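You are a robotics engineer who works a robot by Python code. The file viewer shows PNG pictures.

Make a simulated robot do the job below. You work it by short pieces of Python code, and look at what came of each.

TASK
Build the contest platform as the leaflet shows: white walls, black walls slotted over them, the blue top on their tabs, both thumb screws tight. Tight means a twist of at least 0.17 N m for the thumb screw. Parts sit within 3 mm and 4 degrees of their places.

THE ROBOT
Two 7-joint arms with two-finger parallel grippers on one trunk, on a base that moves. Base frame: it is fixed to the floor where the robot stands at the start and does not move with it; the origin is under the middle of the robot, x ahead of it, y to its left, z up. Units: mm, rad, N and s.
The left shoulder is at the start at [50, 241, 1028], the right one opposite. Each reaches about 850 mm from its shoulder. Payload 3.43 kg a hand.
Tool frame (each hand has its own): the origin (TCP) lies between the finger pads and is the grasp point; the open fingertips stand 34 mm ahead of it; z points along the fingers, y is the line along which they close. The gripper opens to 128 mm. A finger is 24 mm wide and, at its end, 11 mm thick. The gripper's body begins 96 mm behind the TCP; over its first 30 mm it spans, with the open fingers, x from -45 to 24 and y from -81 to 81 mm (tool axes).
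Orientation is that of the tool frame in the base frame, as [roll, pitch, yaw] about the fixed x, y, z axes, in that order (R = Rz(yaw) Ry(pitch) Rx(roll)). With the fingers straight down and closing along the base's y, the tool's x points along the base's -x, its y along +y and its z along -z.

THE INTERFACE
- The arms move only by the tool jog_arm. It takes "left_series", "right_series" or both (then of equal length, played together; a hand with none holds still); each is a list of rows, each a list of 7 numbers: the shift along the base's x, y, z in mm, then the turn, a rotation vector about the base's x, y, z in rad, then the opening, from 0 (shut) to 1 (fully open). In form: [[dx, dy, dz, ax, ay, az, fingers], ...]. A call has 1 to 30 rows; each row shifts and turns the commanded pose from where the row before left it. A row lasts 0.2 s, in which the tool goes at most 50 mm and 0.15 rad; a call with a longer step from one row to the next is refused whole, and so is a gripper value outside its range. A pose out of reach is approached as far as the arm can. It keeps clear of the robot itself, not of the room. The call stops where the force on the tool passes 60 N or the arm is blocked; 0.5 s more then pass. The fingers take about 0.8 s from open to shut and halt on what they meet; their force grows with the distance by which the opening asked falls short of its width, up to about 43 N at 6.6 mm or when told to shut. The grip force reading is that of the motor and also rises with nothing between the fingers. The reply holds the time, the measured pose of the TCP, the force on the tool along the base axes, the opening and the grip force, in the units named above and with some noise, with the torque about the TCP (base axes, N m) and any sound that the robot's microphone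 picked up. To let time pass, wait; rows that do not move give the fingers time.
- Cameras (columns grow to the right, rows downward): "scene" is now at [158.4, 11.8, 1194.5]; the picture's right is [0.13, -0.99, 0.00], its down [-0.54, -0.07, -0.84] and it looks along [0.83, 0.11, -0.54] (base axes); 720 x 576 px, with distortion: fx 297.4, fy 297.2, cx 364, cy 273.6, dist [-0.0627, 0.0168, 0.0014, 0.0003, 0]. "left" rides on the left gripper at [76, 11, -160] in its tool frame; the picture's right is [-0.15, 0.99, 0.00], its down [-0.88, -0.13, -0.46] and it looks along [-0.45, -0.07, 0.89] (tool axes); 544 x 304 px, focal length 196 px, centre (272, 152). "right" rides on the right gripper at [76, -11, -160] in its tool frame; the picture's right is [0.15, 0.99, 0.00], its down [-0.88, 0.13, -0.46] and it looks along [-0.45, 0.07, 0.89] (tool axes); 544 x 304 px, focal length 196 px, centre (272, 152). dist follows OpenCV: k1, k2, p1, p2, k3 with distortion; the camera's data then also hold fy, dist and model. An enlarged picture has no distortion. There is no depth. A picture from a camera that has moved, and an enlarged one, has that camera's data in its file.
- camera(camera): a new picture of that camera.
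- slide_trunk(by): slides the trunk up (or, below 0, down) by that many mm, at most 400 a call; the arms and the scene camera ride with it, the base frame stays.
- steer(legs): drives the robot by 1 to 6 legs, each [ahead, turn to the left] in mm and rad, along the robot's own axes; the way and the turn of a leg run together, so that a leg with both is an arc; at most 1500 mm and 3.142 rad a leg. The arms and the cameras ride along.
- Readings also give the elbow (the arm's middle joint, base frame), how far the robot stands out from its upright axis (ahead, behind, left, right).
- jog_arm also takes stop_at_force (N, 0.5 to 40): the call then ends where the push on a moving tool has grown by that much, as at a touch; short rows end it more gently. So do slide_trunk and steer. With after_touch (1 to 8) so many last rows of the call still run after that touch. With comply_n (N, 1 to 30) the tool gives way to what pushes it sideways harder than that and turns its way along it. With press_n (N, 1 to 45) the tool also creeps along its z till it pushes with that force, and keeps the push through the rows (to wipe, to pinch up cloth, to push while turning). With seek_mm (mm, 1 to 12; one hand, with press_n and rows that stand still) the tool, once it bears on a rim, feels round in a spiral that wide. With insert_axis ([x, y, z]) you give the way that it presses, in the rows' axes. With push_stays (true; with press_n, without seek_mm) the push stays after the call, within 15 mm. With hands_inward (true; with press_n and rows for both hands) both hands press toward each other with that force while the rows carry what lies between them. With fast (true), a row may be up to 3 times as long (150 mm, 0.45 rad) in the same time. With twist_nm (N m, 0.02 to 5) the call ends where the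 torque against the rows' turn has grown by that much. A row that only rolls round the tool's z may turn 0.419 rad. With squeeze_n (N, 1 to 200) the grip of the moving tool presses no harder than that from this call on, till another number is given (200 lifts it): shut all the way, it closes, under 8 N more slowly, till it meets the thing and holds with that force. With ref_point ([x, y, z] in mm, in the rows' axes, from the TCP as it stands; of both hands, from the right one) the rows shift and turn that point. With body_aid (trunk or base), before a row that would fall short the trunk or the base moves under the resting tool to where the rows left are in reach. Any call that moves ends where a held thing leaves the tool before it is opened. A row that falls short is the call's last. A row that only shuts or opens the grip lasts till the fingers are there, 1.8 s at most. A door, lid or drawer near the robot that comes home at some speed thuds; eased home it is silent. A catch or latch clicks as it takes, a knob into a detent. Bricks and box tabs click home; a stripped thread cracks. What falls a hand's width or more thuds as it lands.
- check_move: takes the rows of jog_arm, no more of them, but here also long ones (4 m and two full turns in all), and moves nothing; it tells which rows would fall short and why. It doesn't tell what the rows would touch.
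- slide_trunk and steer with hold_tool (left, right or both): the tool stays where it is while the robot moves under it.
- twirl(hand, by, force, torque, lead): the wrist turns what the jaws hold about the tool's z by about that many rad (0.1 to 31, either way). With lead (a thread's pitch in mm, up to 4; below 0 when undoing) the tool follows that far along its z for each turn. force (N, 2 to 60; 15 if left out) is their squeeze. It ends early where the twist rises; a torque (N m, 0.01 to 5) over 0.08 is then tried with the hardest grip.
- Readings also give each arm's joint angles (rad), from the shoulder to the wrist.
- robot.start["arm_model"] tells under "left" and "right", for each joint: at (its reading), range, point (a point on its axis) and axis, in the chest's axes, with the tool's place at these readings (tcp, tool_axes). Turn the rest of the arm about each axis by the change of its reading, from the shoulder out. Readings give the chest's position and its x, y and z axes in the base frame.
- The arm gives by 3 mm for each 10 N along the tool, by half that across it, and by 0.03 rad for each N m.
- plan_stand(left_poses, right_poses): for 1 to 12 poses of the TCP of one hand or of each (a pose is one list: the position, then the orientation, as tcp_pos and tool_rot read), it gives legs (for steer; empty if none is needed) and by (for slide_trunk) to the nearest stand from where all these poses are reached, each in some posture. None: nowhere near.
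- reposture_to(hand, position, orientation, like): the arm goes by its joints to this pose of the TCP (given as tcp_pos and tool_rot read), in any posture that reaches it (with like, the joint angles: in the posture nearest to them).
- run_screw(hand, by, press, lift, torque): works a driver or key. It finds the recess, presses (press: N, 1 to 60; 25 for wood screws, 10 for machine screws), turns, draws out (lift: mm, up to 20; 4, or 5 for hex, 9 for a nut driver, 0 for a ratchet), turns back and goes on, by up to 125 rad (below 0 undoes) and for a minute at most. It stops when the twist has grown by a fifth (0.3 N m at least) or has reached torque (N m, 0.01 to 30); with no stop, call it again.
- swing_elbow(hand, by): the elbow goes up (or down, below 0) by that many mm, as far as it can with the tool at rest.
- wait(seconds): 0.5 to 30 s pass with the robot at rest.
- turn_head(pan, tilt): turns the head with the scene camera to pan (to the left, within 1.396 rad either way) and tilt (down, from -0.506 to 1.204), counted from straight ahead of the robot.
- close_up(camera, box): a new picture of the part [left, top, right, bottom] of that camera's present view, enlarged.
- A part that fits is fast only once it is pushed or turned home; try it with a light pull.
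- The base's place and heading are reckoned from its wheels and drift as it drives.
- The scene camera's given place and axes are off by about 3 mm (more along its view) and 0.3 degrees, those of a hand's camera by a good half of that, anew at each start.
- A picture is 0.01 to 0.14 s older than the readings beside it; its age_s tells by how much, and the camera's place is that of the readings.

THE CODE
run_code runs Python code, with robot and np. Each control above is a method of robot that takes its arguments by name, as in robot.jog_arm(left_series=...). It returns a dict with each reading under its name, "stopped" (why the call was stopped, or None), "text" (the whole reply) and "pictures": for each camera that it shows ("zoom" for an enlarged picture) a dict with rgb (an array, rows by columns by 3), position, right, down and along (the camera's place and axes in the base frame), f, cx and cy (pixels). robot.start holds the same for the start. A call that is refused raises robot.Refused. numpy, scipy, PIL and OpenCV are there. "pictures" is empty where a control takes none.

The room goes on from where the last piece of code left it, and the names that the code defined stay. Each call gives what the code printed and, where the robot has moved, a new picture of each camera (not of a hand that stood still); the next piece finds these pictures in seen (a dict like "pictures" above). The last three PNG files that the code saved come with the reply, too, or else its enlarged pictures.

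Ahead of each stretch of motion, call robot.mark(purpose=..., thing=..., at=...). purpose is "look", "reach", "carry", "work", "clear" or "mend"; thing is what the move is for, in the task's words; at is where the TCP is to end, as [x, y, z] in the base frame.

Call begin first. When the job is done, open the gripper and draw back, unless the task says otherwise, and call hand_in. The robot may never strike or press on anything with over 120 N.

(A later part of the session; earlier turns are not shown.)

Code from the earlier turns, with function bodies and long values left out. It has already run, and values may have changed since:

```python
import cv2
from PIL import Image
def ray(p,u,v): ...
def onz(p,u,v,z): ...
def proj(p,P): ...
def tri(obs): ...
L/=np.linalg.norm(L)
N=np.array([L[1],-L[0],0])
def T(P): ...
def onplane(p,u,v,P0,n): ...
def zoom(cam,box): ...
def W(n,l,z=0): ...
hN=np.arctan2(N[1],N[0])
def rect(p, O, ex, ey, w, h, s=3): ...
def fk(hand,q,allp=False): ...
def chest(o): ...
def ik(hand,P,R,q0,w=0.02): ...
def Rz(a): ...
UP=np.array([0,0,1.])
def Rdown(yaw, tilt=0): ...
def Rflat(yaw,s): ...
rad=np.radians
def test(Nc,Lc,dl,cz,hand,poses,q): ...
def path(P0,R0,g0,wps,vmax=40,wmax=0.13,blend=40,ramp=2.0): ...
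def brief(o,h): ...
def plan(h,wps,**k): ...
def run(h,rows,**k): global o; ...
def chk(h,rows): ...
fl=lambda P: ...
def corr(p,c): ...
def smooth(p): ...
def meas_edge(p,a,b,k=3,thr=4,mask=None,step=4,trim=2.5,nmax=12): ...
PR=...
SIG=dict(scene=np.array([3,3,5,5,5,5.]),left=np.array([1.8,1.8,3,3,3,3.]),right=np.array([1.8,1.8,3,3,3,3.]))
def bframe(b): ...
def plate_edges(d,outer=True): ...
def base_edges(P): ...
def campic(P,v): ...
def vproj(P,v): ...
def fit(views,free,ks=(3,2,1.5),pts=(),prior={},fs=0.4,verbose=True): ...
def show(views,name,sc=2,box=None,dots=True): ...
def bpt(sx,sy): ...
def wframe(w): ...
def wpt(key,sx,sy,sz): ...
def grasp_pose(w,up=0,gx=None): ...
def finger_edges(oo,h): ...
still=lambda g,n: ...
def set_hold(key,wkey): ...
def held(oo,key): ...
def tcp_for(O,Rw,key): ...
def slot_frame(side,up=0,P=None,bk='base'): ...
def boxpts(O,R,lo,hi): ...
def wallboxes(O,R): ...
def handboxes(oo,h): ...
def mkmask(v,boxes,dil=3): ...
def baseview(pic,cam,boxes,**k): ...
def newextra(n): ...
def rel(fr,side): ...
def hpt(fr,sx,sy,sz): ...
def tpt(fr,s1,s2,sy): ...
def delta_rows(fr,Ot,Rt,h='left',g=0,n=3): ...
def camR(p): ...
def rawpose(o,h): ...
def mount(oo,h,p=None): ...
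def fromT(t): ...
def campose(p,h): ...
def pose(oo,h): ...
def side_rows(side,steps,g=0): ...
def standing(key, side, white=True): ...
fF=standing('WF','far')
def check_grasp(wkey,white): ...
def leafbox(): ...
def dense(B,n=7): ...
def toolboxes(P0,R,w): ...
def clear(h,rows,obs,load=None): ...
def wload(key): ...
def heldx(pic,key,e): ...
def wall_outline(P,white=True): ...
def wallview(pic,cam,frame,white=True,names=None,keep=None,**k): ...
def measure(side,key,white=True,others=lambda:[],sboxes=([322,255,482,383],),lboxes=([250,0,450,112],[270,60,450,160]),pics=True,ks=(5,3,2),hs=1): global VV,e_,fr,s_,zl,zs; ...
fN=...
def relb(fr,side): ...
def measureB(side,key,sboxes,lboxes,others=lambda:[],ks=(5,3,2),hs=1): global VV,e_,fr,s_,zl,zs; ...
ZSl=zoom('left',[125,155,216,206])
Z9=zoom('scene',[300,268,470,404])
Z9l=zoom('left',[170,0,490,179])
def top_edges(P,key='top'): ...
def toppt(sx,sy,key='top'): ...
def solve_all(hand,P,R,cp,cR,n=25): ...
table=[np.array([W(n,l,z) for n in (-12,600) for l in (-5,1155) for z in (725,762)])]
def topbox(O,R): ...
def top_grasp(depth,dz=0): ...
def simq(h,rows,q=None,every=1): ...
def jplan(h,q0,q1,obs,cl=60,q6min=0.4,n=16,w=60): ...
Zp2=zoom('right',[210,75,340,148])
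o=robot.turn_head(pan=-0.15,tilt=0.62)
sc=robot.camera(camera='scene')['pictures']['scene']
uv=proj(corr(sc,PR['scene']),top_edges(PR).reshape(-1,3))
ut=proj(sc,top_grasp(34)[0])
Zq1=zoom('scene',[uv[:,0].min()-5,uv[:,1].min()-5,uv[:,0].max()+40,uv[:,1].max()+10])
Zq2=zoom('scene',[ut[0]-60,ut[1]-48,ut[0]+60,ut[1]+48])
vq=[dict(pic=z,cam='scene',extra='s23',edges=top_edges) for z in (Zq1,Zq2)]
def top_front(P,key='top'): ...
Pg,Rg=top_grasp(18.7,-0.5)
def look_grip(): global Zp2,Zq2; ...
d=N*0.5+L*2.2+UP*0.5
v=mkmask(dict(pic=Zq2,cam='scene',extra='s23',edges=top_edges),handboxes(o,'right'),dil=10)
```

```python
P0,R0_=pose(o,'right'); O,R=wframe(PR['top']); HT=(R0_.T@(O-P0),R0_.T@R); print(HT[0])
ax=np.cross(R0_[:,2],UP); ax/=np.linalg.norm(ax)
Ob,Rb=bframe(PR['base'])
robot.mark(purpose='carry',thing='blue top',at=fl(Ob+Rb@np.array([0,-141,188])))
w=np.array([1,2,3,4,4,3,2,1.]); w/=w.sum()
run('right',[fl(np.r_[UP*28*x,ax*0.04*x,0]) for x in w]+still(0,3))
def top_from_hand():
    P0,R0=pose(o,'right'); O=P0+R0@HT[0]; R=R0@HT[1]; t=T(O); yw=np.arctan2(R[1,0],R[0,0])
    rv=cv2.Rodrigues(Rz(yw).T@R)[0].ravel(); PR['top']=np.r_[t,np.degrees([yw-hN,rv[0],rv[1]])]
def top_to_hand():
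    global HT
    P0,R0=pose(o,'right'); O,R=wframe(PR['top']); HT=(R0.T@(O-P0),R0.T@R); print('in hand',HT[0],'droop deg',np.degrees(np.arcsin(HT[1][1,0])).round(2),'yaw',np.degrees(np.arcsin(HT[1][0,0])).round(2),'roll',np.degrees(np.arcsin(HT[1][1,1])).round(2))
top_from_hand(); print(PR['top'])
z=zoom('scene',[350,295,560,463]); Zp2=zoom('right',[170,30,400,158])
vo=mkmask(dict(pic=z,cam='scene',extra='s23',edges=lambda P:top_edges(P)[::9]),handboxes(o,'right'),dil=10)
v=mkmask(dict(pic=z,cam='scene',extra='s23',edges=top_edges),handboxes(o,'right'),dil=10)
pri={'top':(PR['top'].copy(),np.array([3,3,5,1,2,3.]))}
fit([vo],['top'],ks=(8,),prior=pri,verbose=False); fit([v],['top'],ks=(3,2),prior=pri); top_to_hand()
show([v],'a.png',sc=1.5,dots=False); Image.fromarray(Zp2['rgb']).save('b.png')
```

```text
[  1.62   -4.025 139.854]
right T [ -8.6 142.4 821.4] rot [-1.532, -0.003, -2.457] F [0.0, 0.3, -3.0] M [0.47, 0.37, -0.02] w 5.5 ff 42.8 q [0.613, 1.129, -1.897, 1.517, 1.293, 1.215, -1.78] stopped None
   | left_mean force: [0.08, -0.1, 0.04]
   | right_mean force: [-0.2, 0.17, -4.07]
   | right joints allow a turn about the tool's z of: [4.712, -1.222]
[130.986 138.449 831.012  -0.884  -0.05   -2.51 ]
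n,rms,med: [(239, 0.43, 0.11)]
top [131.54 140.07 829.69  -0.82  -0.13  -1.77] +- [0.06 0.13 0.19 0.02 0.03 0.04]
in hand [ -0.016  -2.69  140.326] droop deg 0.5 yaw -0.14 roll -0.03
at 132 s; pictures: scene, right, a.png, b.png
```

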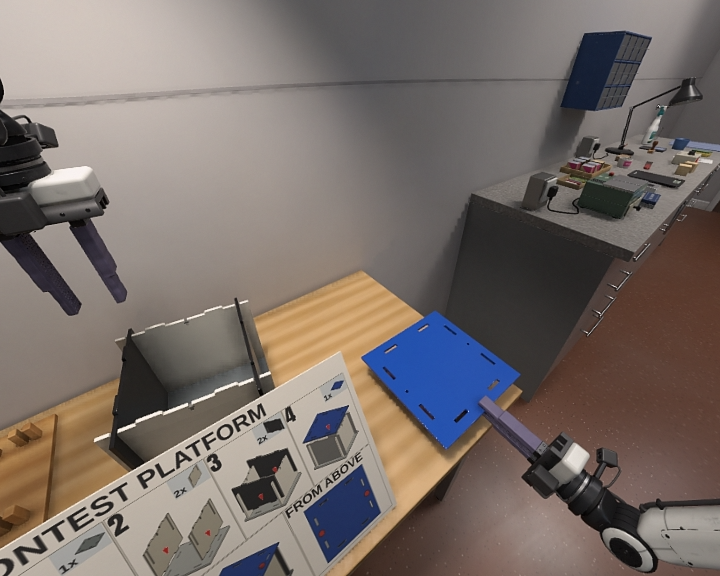

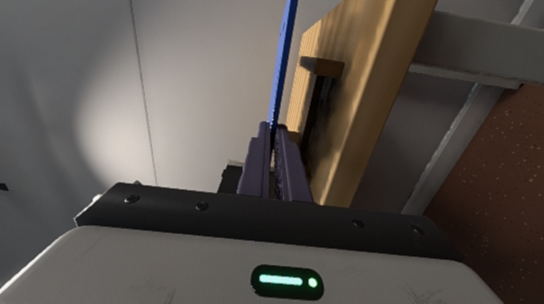

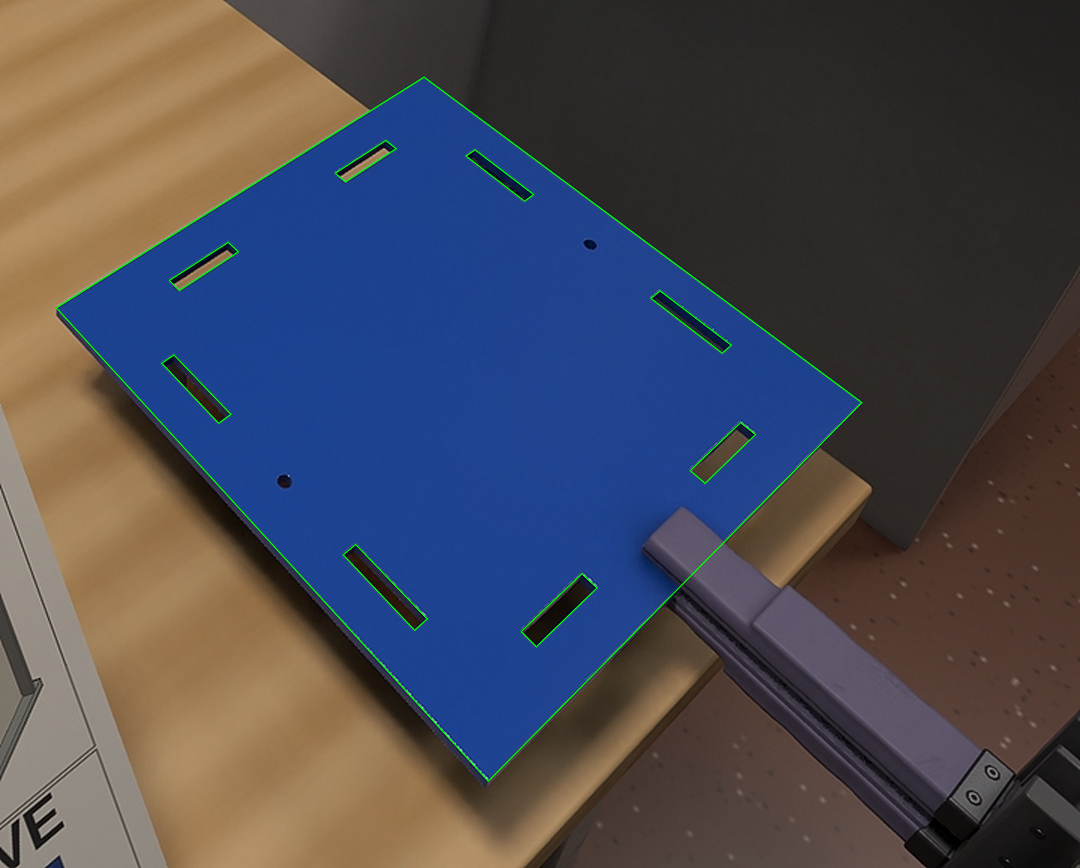

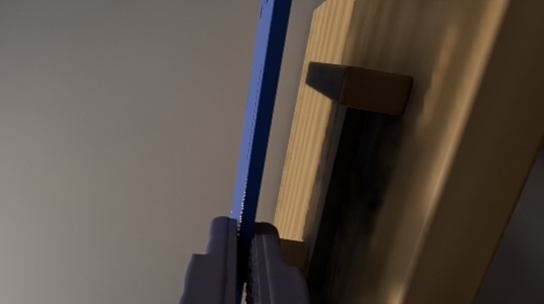

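```python
def top_target(up=0,P=None):
    P=P or PR; O,R=bframe(P['base']); return O+UP*(P['wd'][0]+6+up),R@Rz(np.pi/2)
def tcp_top(O,R):
    Rt=R@HT[1].T; return O-Rt@HT[0],Rt
TURN=rad(33); C=np.r_[o['robot x, y, heading'][:2],0]
Pt,Rt=tcp_top(*top_target(105))
Pi=C+Rz(-TURN)@(Pt-C); Ri=Rz(-TURN)@Rt; print(T(Pi))
P0,R0_=pose(o,'right')
rows=plan('right',[(Pi,Ri,0)],vmax=22,wmax=0.07,ramp=3)
tl=lambda P,R:topbox(P+R@HT[0],R@HT[1])
walls={s:wallboxes(*slot_frame(s)) for s in ('far','near','left','right')}
c1_=clear('right',rows,{'leaf':leafbox(),'table':table},tl)
sw=[];P=Pi
for k in range(12):
    Pn=C+Rz(TURN*1.08/12)@(P-C); sw.append(fl(np.r_[Pn-P,0,0,TURN*1.08/12,0])); P=Pn
c2_=clear('right',rows+sw,{'leaf':leafbox(),**walls},tl)
t1=chk('right',rows+[[0,0,-35,0,0,0,0]]*3)
if c1_>12 and c2_>15 and 'every row' in t1:
    run('right',rows)
```

```text
[ 151.937  155.    1064.526]
{('hand', 'leaf'): (179.7, 0), ('hand', 'table'): (39.6, 0), ('load', 'leaf'): (15.6, 13), ('load', 'table'): (59.0, 0)}
{('hand', 'leaf'): (78.0, 26), ('hand', 'far'): (82.2, 28), ('hand', 'near'): (84.2, 28), ('hand', 'left'): (177.9, 28), ('hand', 'right'): (80.8, 28), ('load', 'leaf'): (15.6, 13), ('load', 'far'): (99.3, 28), ('load', 'near'): (55.0, 11), ('load', 'left'): (99.3, 28), ('load', 'right'): (66.4, 13)}
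20 every row is in reach
right T [ 151.6  156.  1066.6] rot [-1.558, -0.003, -1.643] F [0.6, -0.5, -5.0] M [0.04, 0.58, 0.03] w 5.5 ff 42.6 q [1.517, 1.026, -2.007, 1.306, 0.367, 1.129, -0.539] stopped None
   | right joints allow a turn about the tool's z of: [3.665, -2.793]
at 135 s; pictures: scene, right
```

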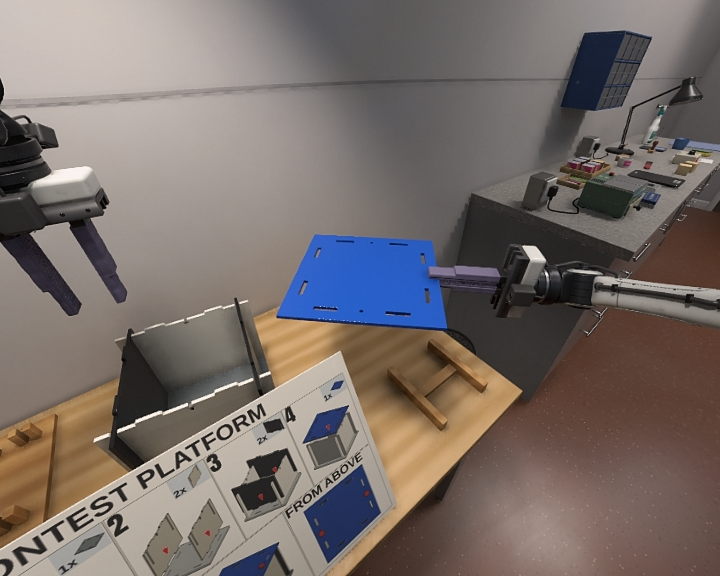

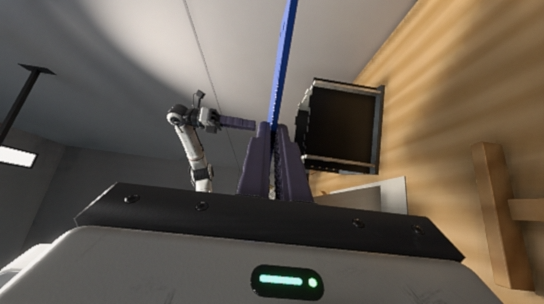

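```python
fL=standing('WL','left'); fR=standing('WR','right'); newextra('e24'); SIG['e24']*=2.5; newextra('s24')
for k in ('WF','WN','WL','WR'): SIG[k]=np.array([.5,.3,.1,2.5,.5,2.])
FW={'far':(fF,True),'near':(fN,True),'left':(fL,False),'right':(fR,False)}
def wallviews(z,cam,extra,occ,names=('top','toptab','end'),sides=FW):
    out=[]
    for s in sides:
        f,wh=FW[s]; ob=[b for s2,(f2,_) in FW.items() if s2!=s for b in wallboxes(*f2(PR))]
        n1=tuple(n for n in names if n!='end')
        out.append(mkmask(wallview(z,cam,f,wh,names=n1,extra=extra),occ))
        if 'end' in names: out.append(mkmask(wallview(z,cam,f,wh,names=('end',),extra=extra),occ+ob))
    return out
V24=wallviews(Z9,'scene','s24',leafbox()); V24l=wallviews(Z9l,'left','e24',handboxes(o,'left'))
fit(V24+V24l,['WF','WN','WL','WR','s24','e24'],ks=(4,2))
for s in FW: rel(FW[s][0],s)
show(V24,'a.png',sc=1.5,dots=False)
base_old=PR['base'].copy()
o=robot.steer(legs=[[0,float(TURN)]]); brief(o,'right'); brief(o,'left'); x,y,hd=o['robot x, y, heading']; print(T(np.array([x,y,0])),np.degrees(hd-hN),T(Pt))
```

```text
n,rms,med: [(154, 0.11, 0.08), (26, 0.16, 0.1), (174, 0.06, 0.04), (26, 0.07, 0.05), (121, 0.39, 0.08), (5, 0.21, 0.23), (138, 0.32, 0.13), (5, 1.18, 0.76), (100, 0.19, 0.14), (8, 0.78, 0.3), (43, 0.2, 0.11), (6, 0.13, 0.13), (98, 0.51, 0.18), (9, 0.78, 0.07), (99, 0.45, 0.17), (15, 0.21, 0.04)]
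WF [ 0.03  0.18  0.01 -0.21  0.17  1.5 ] +- [0.26 0.28 0.09 1.54 0.45 0.84]
WN [ 0.02 -0.01  0.07 -0.16 -0.1   1.14] +- [0.23 0.24 0.1  1.32 0.44 0.81]
WL [-0.33 -0.03 -0.04  1.43 -0.01 -0.53] +- [0.29 0.26 0.1  1.54 0.48 0.71]
WR [-0.    0.02 -0.02 -0.52 -0.08 -0.8 ] +- [0.28 0.26 0.1  1.54 0.5  0.65]
s24 [-0.05  0.12  0.08 -0.6  -0.01  0.25] +- [0.32 0.32 0.2  0.5  0.52 0.58]
e24 [-0.05  0.22  0.62  0.53  0.01  0.78] +- [0.52 0.44 0.27 1.07 1.18 0.88]
tab- [0.03 0.09 0.02] tab+ [0.03 0.26 0.  ] top [0.07 0.22 0.01] rot mrad [-0.2  0.2  1.5]
tab- [ 0.02 -0.07  0.07] tab+ [0.02 0.06 0.08] top [0.   0.02 0.07] rot mrad [-0.2 -0.1  1.1]
tab- [-0.33  0.01 -0.04] tab+ [-0.33 -0.05 -0.04] top [-0.33 -0.3  -0.04] rot mrad [ 1.4 -0.  -0.5]
tab- [ 0.    0.06 -0.03] tab+ [ 0.   -0.03 -0.02] top [-0.02  0.11 -0.02] rot mrad [-0.5 -0.1 -0.8]
right T [ 345.2  427.8 1066.1] rot [-1.561, -0.004, -1.066] F [0.8, 0.2, -4.3] M [-0.3, 0.52, -0.03] w 5.5 ff 43.2 q [1.515, 1.025, -2.005, 1.299, 0.361, 1.134, -0.534] stopped None
left T [ 282.1  954.5 1139.7] rot [3.139, -0.005, -0.487] F [-1.0, -0.2, -1.2] M [0.01, 0.0, -0.02] w 45.4 ff 0.0 q [2.073, 0.82, -1.826, 1.408, -1.258, 1.737, 0.904] stopped None
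[-211.516  617.139    0.   ] 2.3562500064727527 [ 344.75   428.919 1064.526]
at 138 s; pictures: scene, right, left, a.png
```

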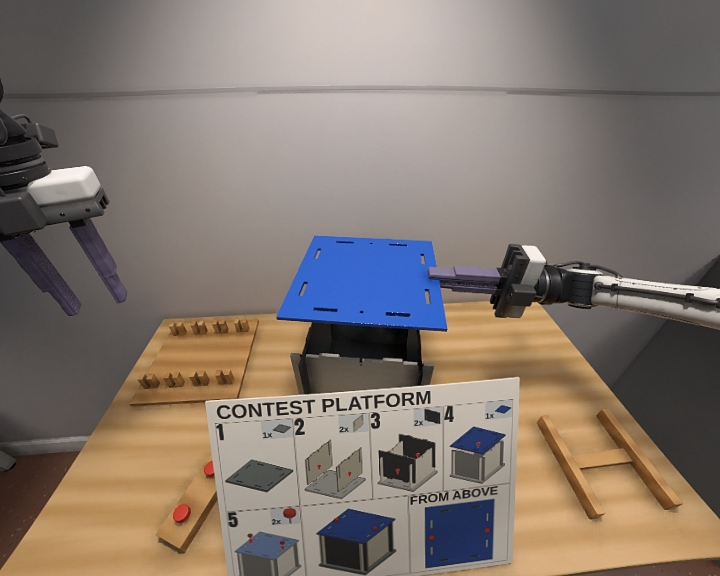

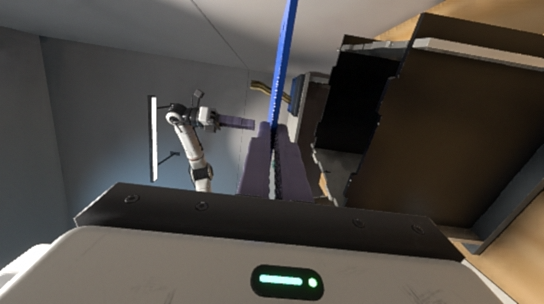

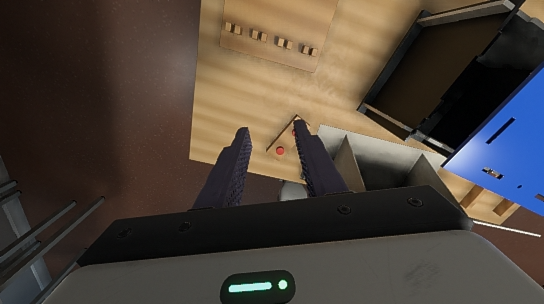

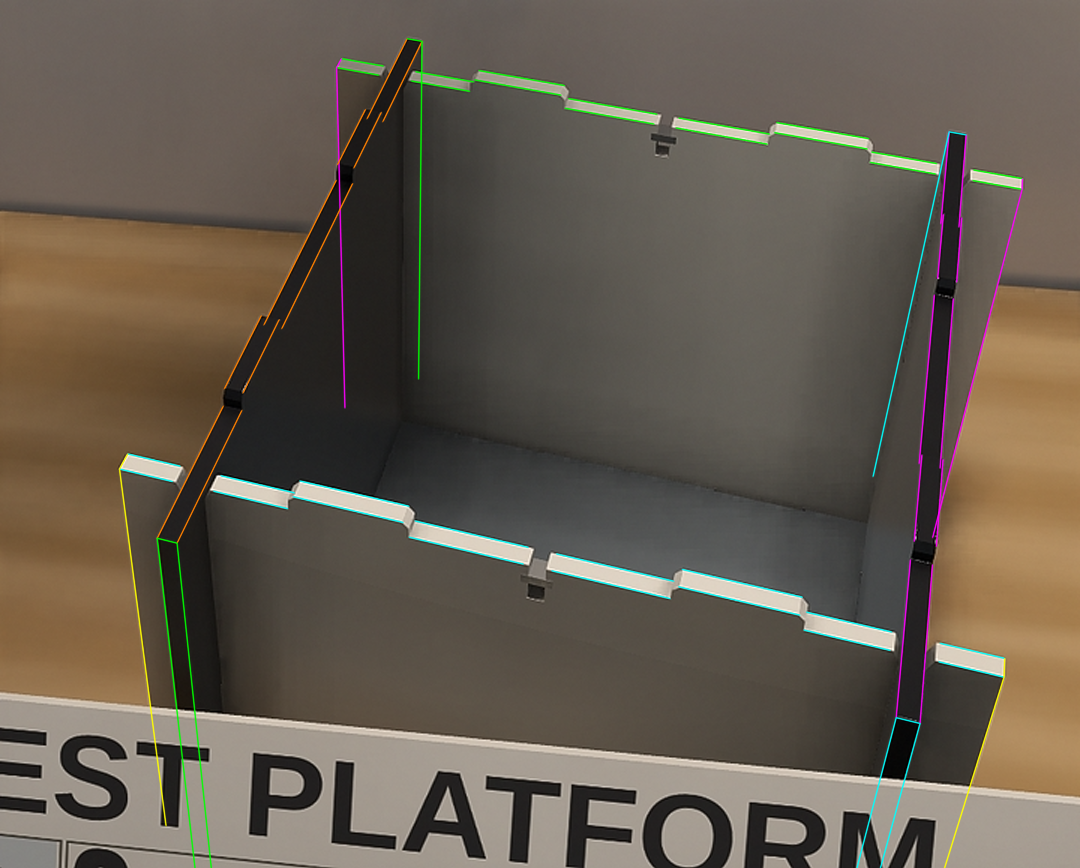

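```python
top_from_hand()
Za=zoom('scene',[268,228,462,383]); Zb=zoom('scene',[282,290,442,418]); Zc=zoom('left',[335,0,544,117]); Zd=zoom('left',[335,85,544,202]); Ze=zoom('right',[240,0,544,170]); Zf=zoom('right',[240,100,544,270])
for k in ('s25','e25','r25'): newextra(k)
SIG['e25']*=2.5; SIG['r25']*=4; SIG['s25']=np.array([1,1,1,2,2,2.])
tb=topbox(*wframe(PR['top']))
Vb=wallviews(Zb,'scene','s25',leafbox()+tb); Vd=wallviews(Zd,'left','e25',tb); Ve=wallviews(Ze,'right','r25',tb)
show(Vb+[dict(pic=Zb,cam='scene',edges=top_edges)],'a.png',sc=1.5); show(Vd+[dict(pic=Zd,cam='left',edges=top_edges)],'b.png'); show(Ve,'c.png')
```

```text
at 138 s; pictures: a.png, b.png, c.png
```

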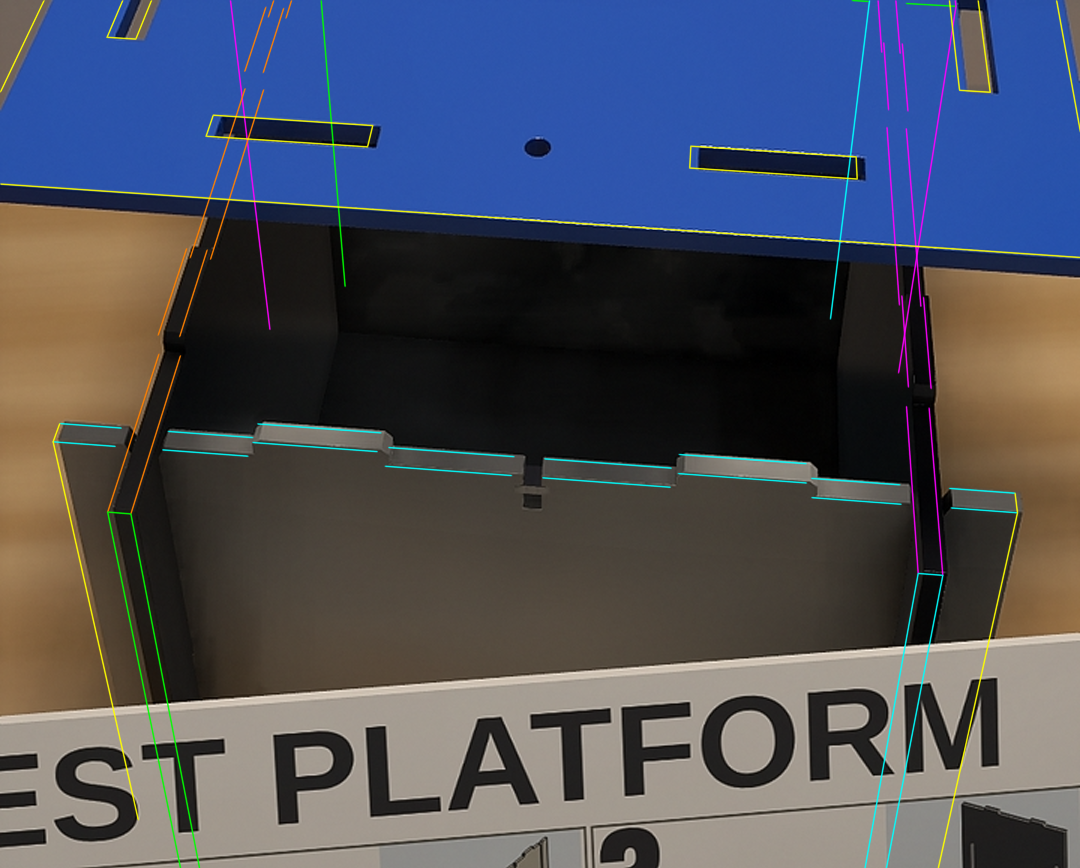

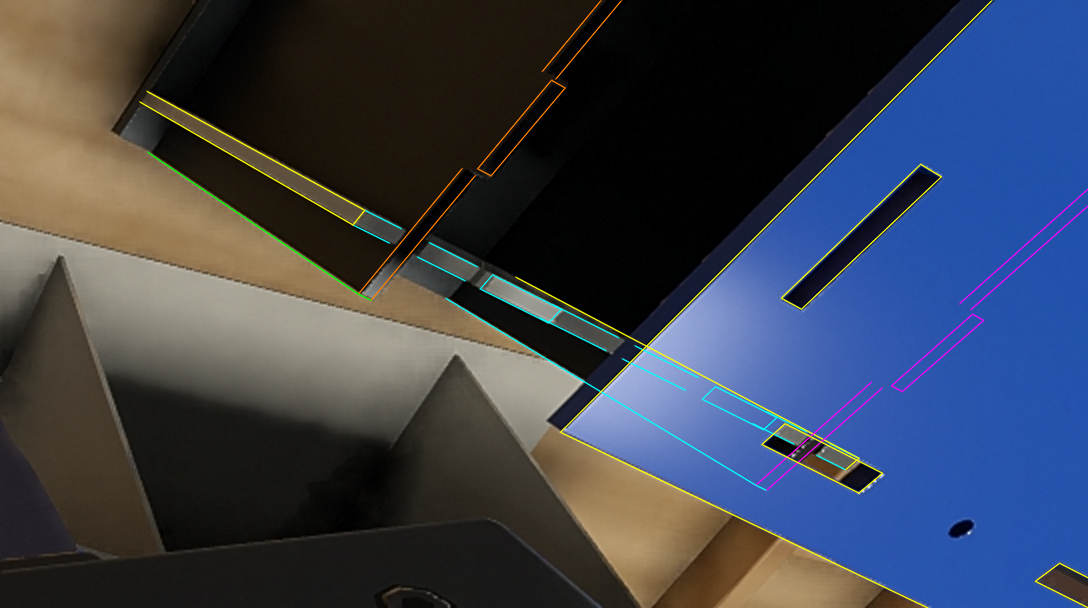

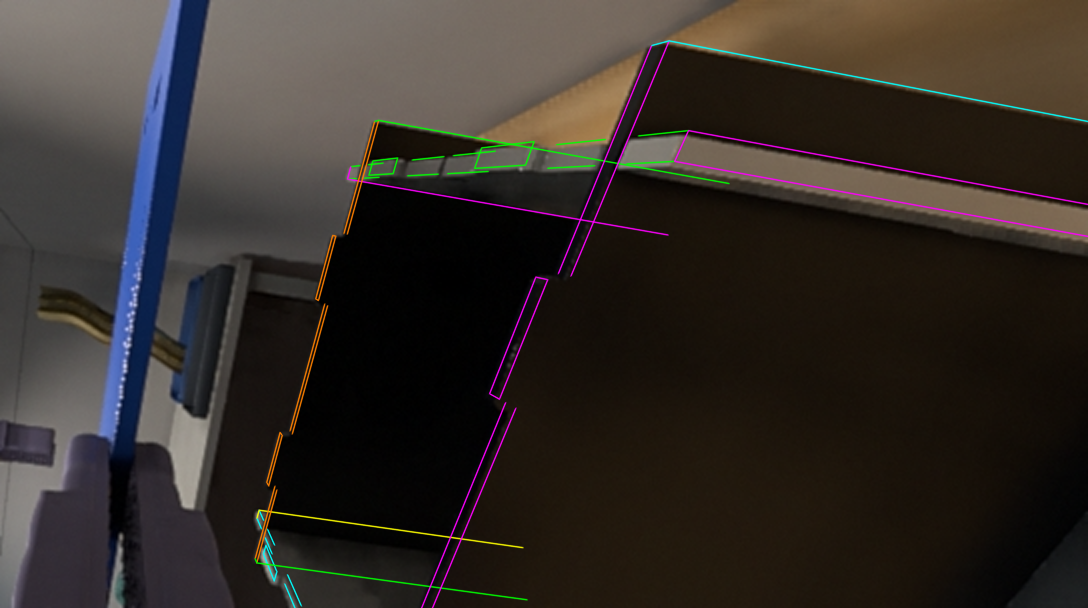

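```python
def top_rel():
    O,R=wframe(PR['top']); Ot,Rt=top_target(0); Rb=bframe(PR['base'])[1]
    d=Rb.T@(O-Ot); rv=Rb.T@cv2.Rodrigues(R@Rt.T)[0].ravel()*1000
    hs={n:round(float(d[2]+(rv[0]*y-rv[1]*x)/1000),2) for n,(x,y) in dict(far=(102,0),near=(-102,0),left=(0,102),right=(0,-102)).items()}
    print('top offset (far,left,up)',d.round(2),'rot mrad',rv.round(1),hs); return d,rv
def measureT(first=False,ks=(5,3,2),hand=True):
    global Za,Zb,Zc,Zd,Vb,Vd,Vt
    if hand: top_from_hand()
    c=proj(corr(robot.camera(camera='scene')['pictures']['scene'],PR['scene']),top_edges(PR).reshape(-1,3))
    Za=zoom('scene',[c[:,0].min()-6,c[:,1].min()-8,c[:,0].max()+6,max(c[:,1].max()+20,c[:,1].min()+120)]); Zb=zoom('scene',[282,290,442,418]); Zc=zoom('left',[335,0,544,117]); Zd=zoom('left',[335,85,544,202])
    hb=handboxes(o,'right'); hl=handboxes(o,'left')
    pri={'top':(PR['top'].copy(),np.array([2,2,2,.5,.5,.5])),'base':(PR['base'].copy(),np.array([3,3,.1,.3] if first else [.3,.3,.1,.05]))}
    if not first: pri.update({k:(PR[k].copy(),np.array([.3,.3,.3,.7,.7,.7])) for k in ('s25','e25')})
    for k in ks:
        tb=topbox(*wframe(PR['top']))
        Vt=[mkmask(dict(pic=z,cam=cm,extra=e,edges=top_edges),hb+hl,dil=6) for z,cm,e in ((Za,'scene','s25'),(Zb,'scene','s25'),(Zc,'left','e25'),(Zd,'left','e25'))]
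        Vb=wallviews(Zb,'scene','s25',leafbox()+tb+hb,sides=('near','left','right')); Vd=wallviews(Zd,'left','e25',tb,sides=('near','left')); Vc=wallviews(Zc,'left','e25',tb,sides=('far','left'))
        fit(Vt+Vb+Vd+Vc,['base','top','s25','e25'],ks=(k,),prior=pri,verbose=k==ks[-1])
    if hand: top_to_hand()
    return top_rel()
measureT(True,ks=(7,3,2))
ftop=lambda P:wframe(P['top'])
run('right',delta_rows(ftop,*top_target(12),h='right',n=10)+still(0,2))
measureT()
show([Vt[1]]+Vb,'a.png',sc=1.5,dots=False); show([Vt[3]]+Vd,'b.png',dots=False); Image.fromarray(zoom('right',[190,20,430,154])['rgb']).resize((1088,608),Image.BICUBIC).save('c.png')
```

```text
n,rms,med: [(238, 0.33, 0.15), (128, 0.23, 0.2), (12, 0.1, 0.1), (53, 0.19, 0.16), (180, 0.23, 0.1), (27, 0.12, 0.08), (56, 0.45, 0.25), (56, 0.38, 0.15), (45, 0.17, 0.09), (5, 0.24, 0.24), (59, 0.22, 0.13), (13, 0.2, 0.09), (35, 0.15, 0.13), (10, 0.23, 0.23), (98, 0.29, 0.16), (13, 0.1, 0.08)]
base [371.52 565.52 772.17 -11.14] +- [0.77 0.79 0.1  0.08]
top [ 372.3   563.73 1069.27   78.75   -0.2    -0.03] +- [0.77 0.78 0.12 0.08 0.04 0.03]
s25 [-0.09 -0.09  0.31 -1.41 -0.56  0.21] +- [0.77 0.51 0.61 0.64 1.16 0.85]
e25 [-0.42  0.47 -0.96  0.52 -1.21 -0.47] +- [0.79 0.7  0.43 0.42 0.88 1.23]
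in hand [ -0.152  -1.869 138.679] droop deg 0.49 yaw -0.09 roll -0.01
top offset (far,left,up) [  1.11  -1.6  105.83] rot mrad [ 0.5 -3.5 -1.9] {'far': 106.18, 'near': 105.48, 'left': 105.89, 'right': 105.78}
right T [345.4 427.1 971. ] rot [-1.561, -0.004, -1.066] F [-0.4, 0.4, -5.0] M [-0.29, 0.54, 0.0] w 5.5 ff 43.4 q [1.262, 0.885, -1.953, 1.065, 0.403, 1.244, -0.688] stopped None
   | left_mean force: [0.02, 0.07, 0.16]
   | right_mean force: [0.29, -0.26, -4.2]
   | right joints allow a turn about the tool's z of: [3.84, -2.618]
n,rms,med: [(263, 0.31, 0.12), (191, 0.4, 0.14), (62, 0.17, 0.15), (102, 0.46, 0.16), (24, 0.1, 0.05), (6, 0.16, 0.12), (6, 0.08, 0.07), (5, 0.29, 0.18), (12, 0.05, 0.02), (2, 0.13, 0.12), (10, 0.18, 0.18), (13, 0.16, 0.15)]
base [371.62 565.21 772.16 -11.14] +- [0.23 0.29 0.09 0.04]
top [372.84 565.46 973.81  78.7   -0.22   0.07] +- [0.22 0.28 0.18 0.03 0.03 0.03]
s25 [-0.34 -0.14  0.31 -1.49 -0.23  0.2 ] +- [0.29 0.23 0.18 0.45 0.51 0.5 ]
e25 [-0.45  0.62 -0.89  0.53 -1.3  -1.07] +- [0.24 0.25 0.21 0.42 0.46 0.53]
in hand [  0.007  -1.597 141.031] droop deg 0.56 yaw 0.09 roll -0.02
top offset (far,left,up) [ 1.15  0.48 10.37] rot mrad [-1.3 -3.8 -2.8] {'far': 10.76, 'near': 9.99, 'left': 10.24, 'right': 10.51}
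at 140 s; pictures: scene, right, a.png, b.png, c.png
```

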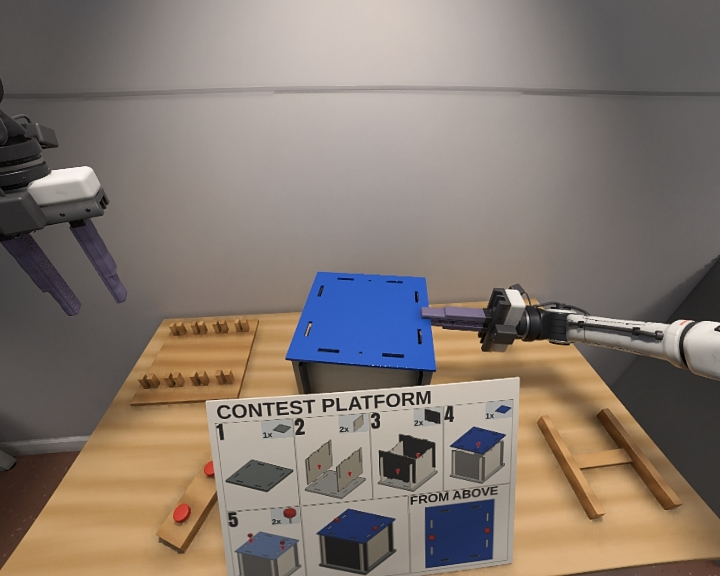

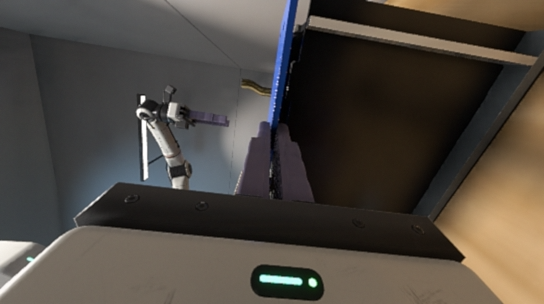

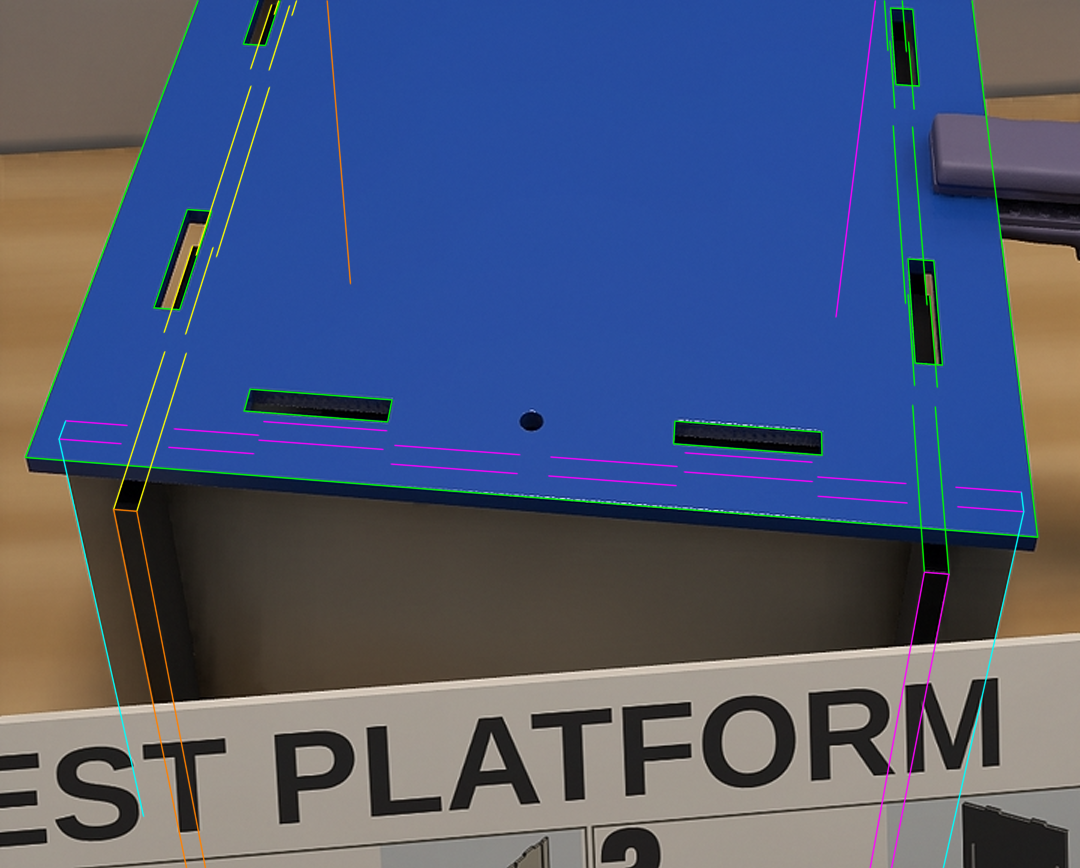

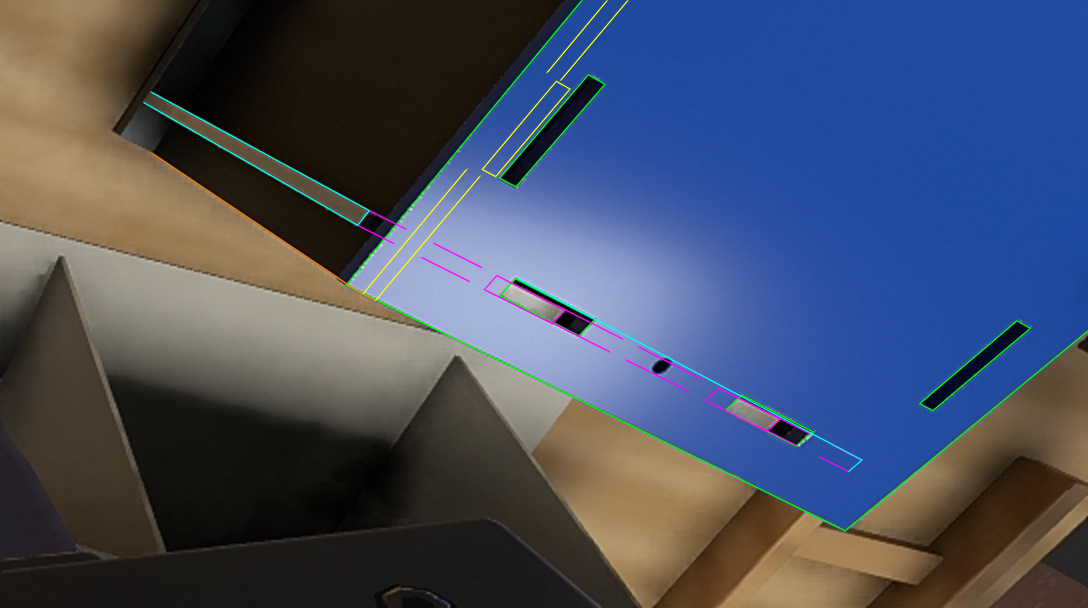

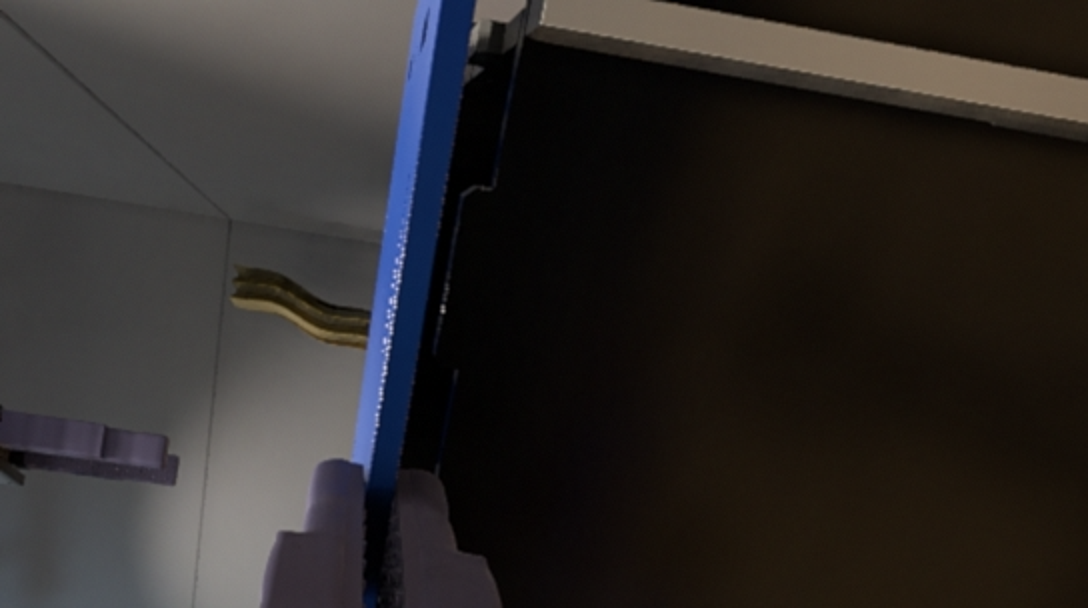

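```python
def brow(d,rv=(0,0,0),g=0):
    Rb=bframe(PR['base'])[1]; return fl(np.r_[Rb@np.array(d,float),Rb@np.array(rv,float)/1000,g])
run('right',[brow((-0.25,-0.15,-1.1),(0.2,0.8,0.6))]*3+still(0,1))
measureT()
show([Vt[3]]+Vd,'b.png',dots=False)
```

```text
right T [344.8 428.1 968.6] rot [-1.561, -0.004, -1.066] F [0.4, -0.3, -3.6] M [-0.27, 0.52, 0.0] w 5.5 ff 43.4 q [1.269, 0.88, -1.983, 1.061, 0.428, 1.251, -0.705] stopped None
   | right joints allow a turn about the tool's z of: [3.84, -2.443]
n,rms,med: [(265, 0.55, 0.18), (194, 0.65, 0.19), (66, 0.2, 0.19), (102, 0.53, 0.22), (22, 0.07, 0.05), (4, 0.17, 0.13), (2, 0.13, 0.12), (5, 0.3, 0.21), (12, 0.06, 0.04), (1, 0.59, 0.59), (10, 0.2, 0.21), (13, 0.11, 0.09)]
base [371.61 565.22 772.17 -11.15] +- [0.22 0.22 0.1  0.04]
top [371.87 564.37 970.43  78.57  -0.17   0.04] +- [0.21 0.21 0.21 0.03 0.03 0.03]
s25 [-0.41 -0.18  0.3  -1.5  -0.14  0.01] +- [0.23 0.24 0.19 0.45 0.43 0.52]
e25 [-0.41  0.59 -0.81  0.43 -1.13 -1.31] +- [0.21 0.23 0.23 0.42 0.47 0.46]
in hand [ -0.268  -0.499 138.958] droop deg 0.58 yaw 0.09 roll 0.05
top offset (far,left,up) [ 0.41 -0.78  6.98] rot mrad [-0.7 -3.  -4.9] {'far': 7.29, 'near': 6.68, 'left': 6.91, 'right': 7.05}
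at 141 s; pictures: scene, right, b.png
```

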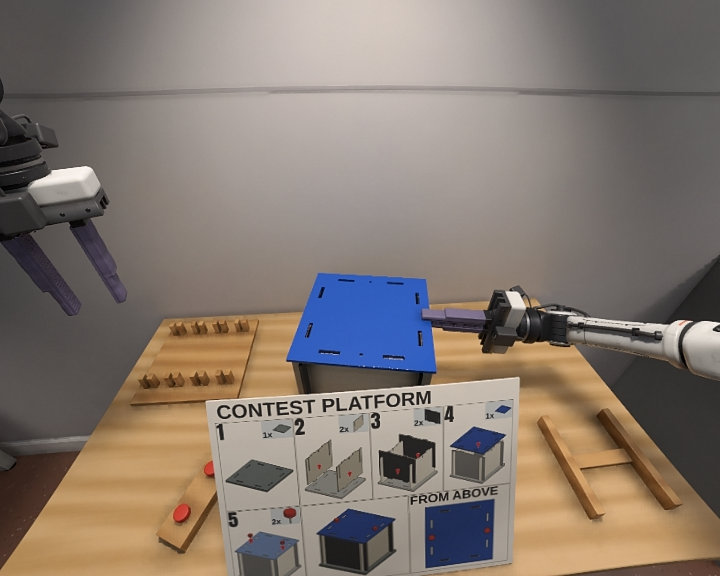

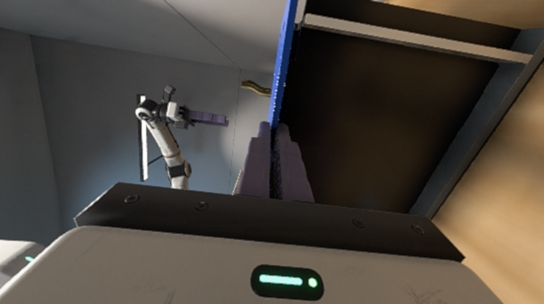

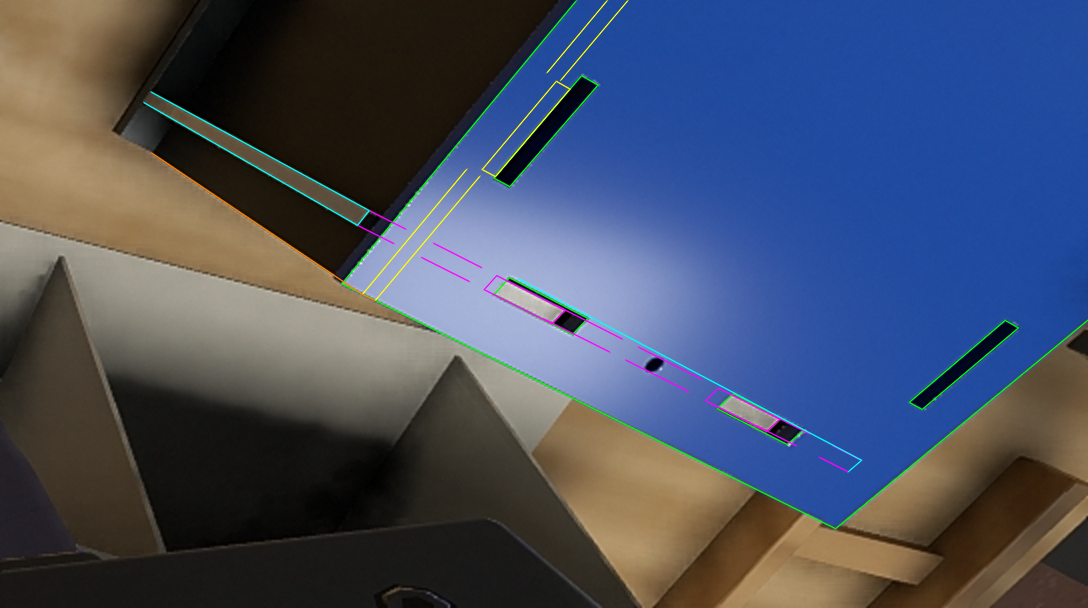

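```python
run('right',[brow((0.1,0.3,-0.4),(0,0.6,2))]*2+[brow((0,0,-1))]*8+still(0,2),stop_at_force=8)
measureT()
show([Vt[3]]+Vd,'b.png',dots=False); Image.fromarray(Za['rgb']).save('a.png')
```

```text
right T [344.2 427.5 960.9] rot [-1.558, 0.0, -1.064] F [1.0, -1.5, 1.1] M [-0.22, 0.46, -0.17] w 5.5 ff 42.7 q [1.248, 0.859, -1.976, 1.026, 0.429, 1.271, -0.707] stopped None
   | left_mean force: [0.09, -0.04, 0.19]
   | right_mean force: [0.02, -1.94, 0.68]
   | right joints allow a turn about the tool's z of: [3.84, -2.443]
n,rms,med: [(262, 0.65, 0.27), (200, 0.73, 0.25), (78, 0.73, 0.15), (101, 0.57, 0.2), (19, 0.19, 0.16), (6, 0.37, 0.35), (12, 0.05, 0.04), (10, 0.14, 0.14), (13, 0.17, 0.13)]
base [371.6  565.28 772.17 -11.18] +- [0.22 0.23 0.1  0.05]
top [371.25 565.71 963.65  78.95   0.04  -0.09] +- [0.22 0.22 0.28 0.03 0.03 0.03]
s25 [-0.38 -0.2   0.39 -1.25 -0.34  0.13] +- [0.23 0.26 0.22 0.48 0.46 0.52]
e25 [-0.37  0.68 -0.78  0.69 -1.11 -1.24] +- [0.22 0.24 0.25 0.45 0.47 0.46]
in hand [  0.217  -1.204 140.832] droop deg 0.55 yaw 0.08 roll -0.08
top offset (far,left,up) [-0.42  0.36  0.21] rot mrad [1.5 0.6 2.2] {'far': 0.14, 'near': 0.27, 'left': 0.36, 'right': 0.05}
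at 144 s; pictures: scene, right, b.png, a.png
```

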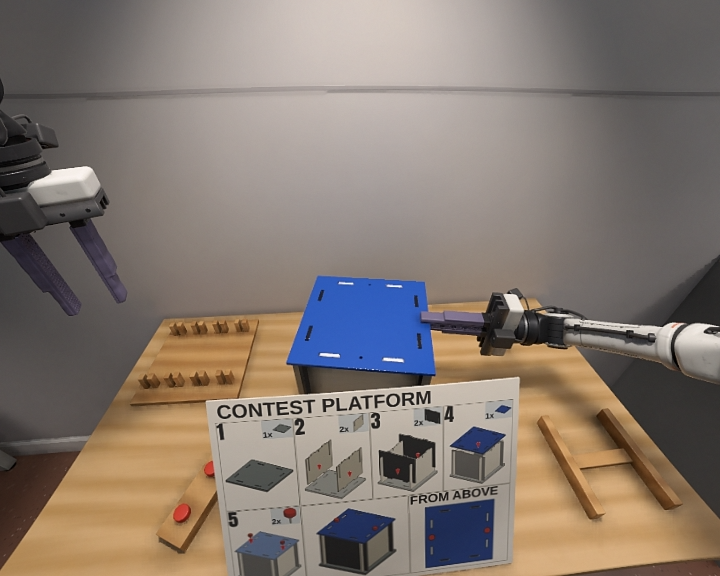

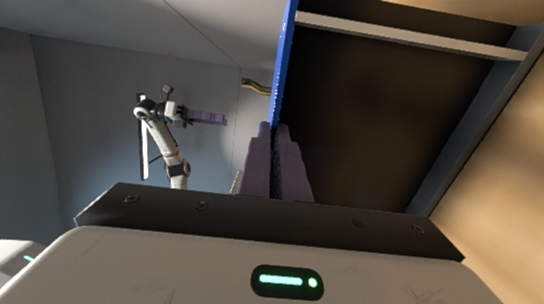

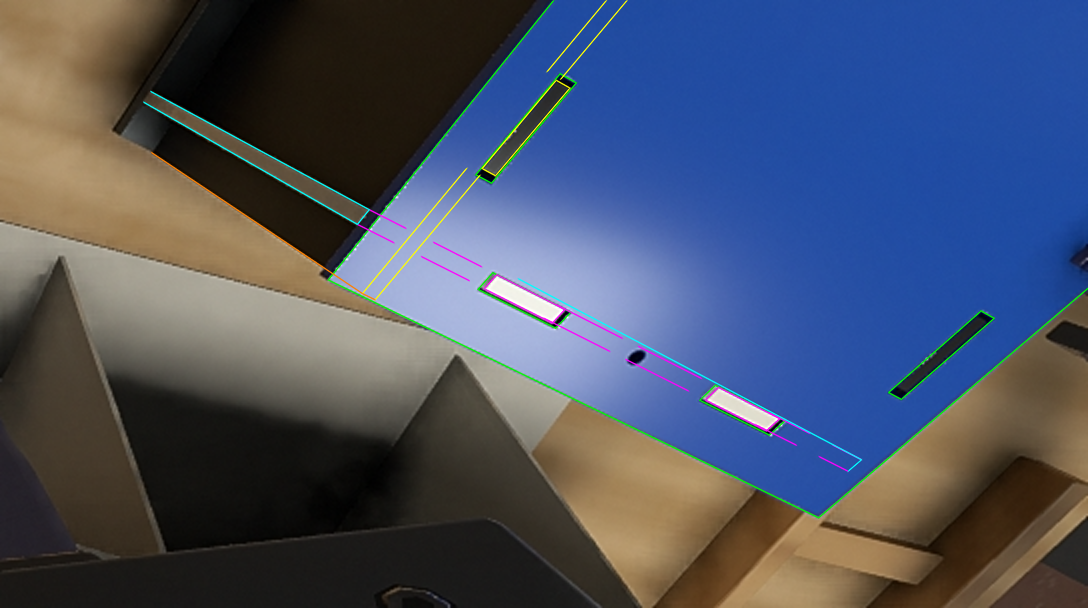

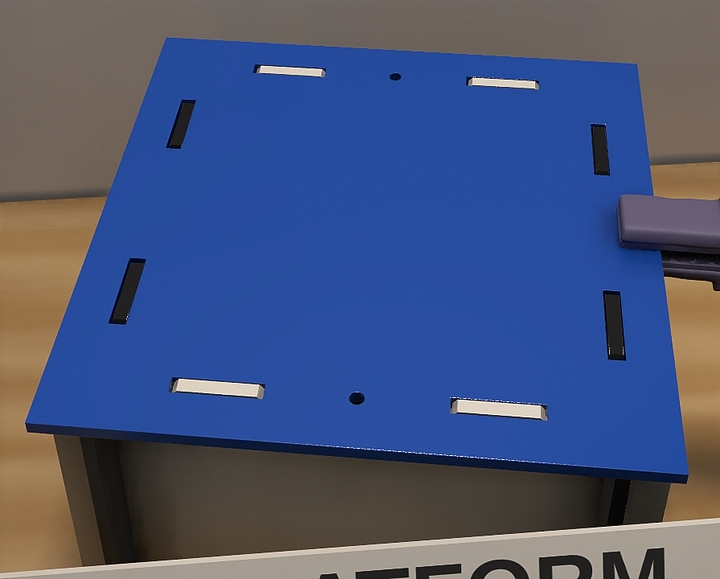

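```python
Zs1=zoom('scene',[135,450,275,562]); Zs2=zoom('left',[240,110,331,161])
Image.fromarray(Zs1['rgb']).resize((1080,868),Image.BICUBIC).save('a.png'); Image.fromarray(Zs2['rgb']).resize((1088,608),Image.BICUBIC).save('b.png')
Zs3=zoom('scene',[230,465,350,561]); Image.fromarray(np.hstack([cv2.resize(Zs3['rgb'][230:382,290:442],(608,608),interpolation=cv2.INTER_CUBIC),cv2.resize(ZSl['rgb'][:,140:444],(608,608),interpolation=cv2.INTER_CUBIC)])).save('c.png')
```

```text
at 144 s; pictures: a.png, b.png, c.png
```

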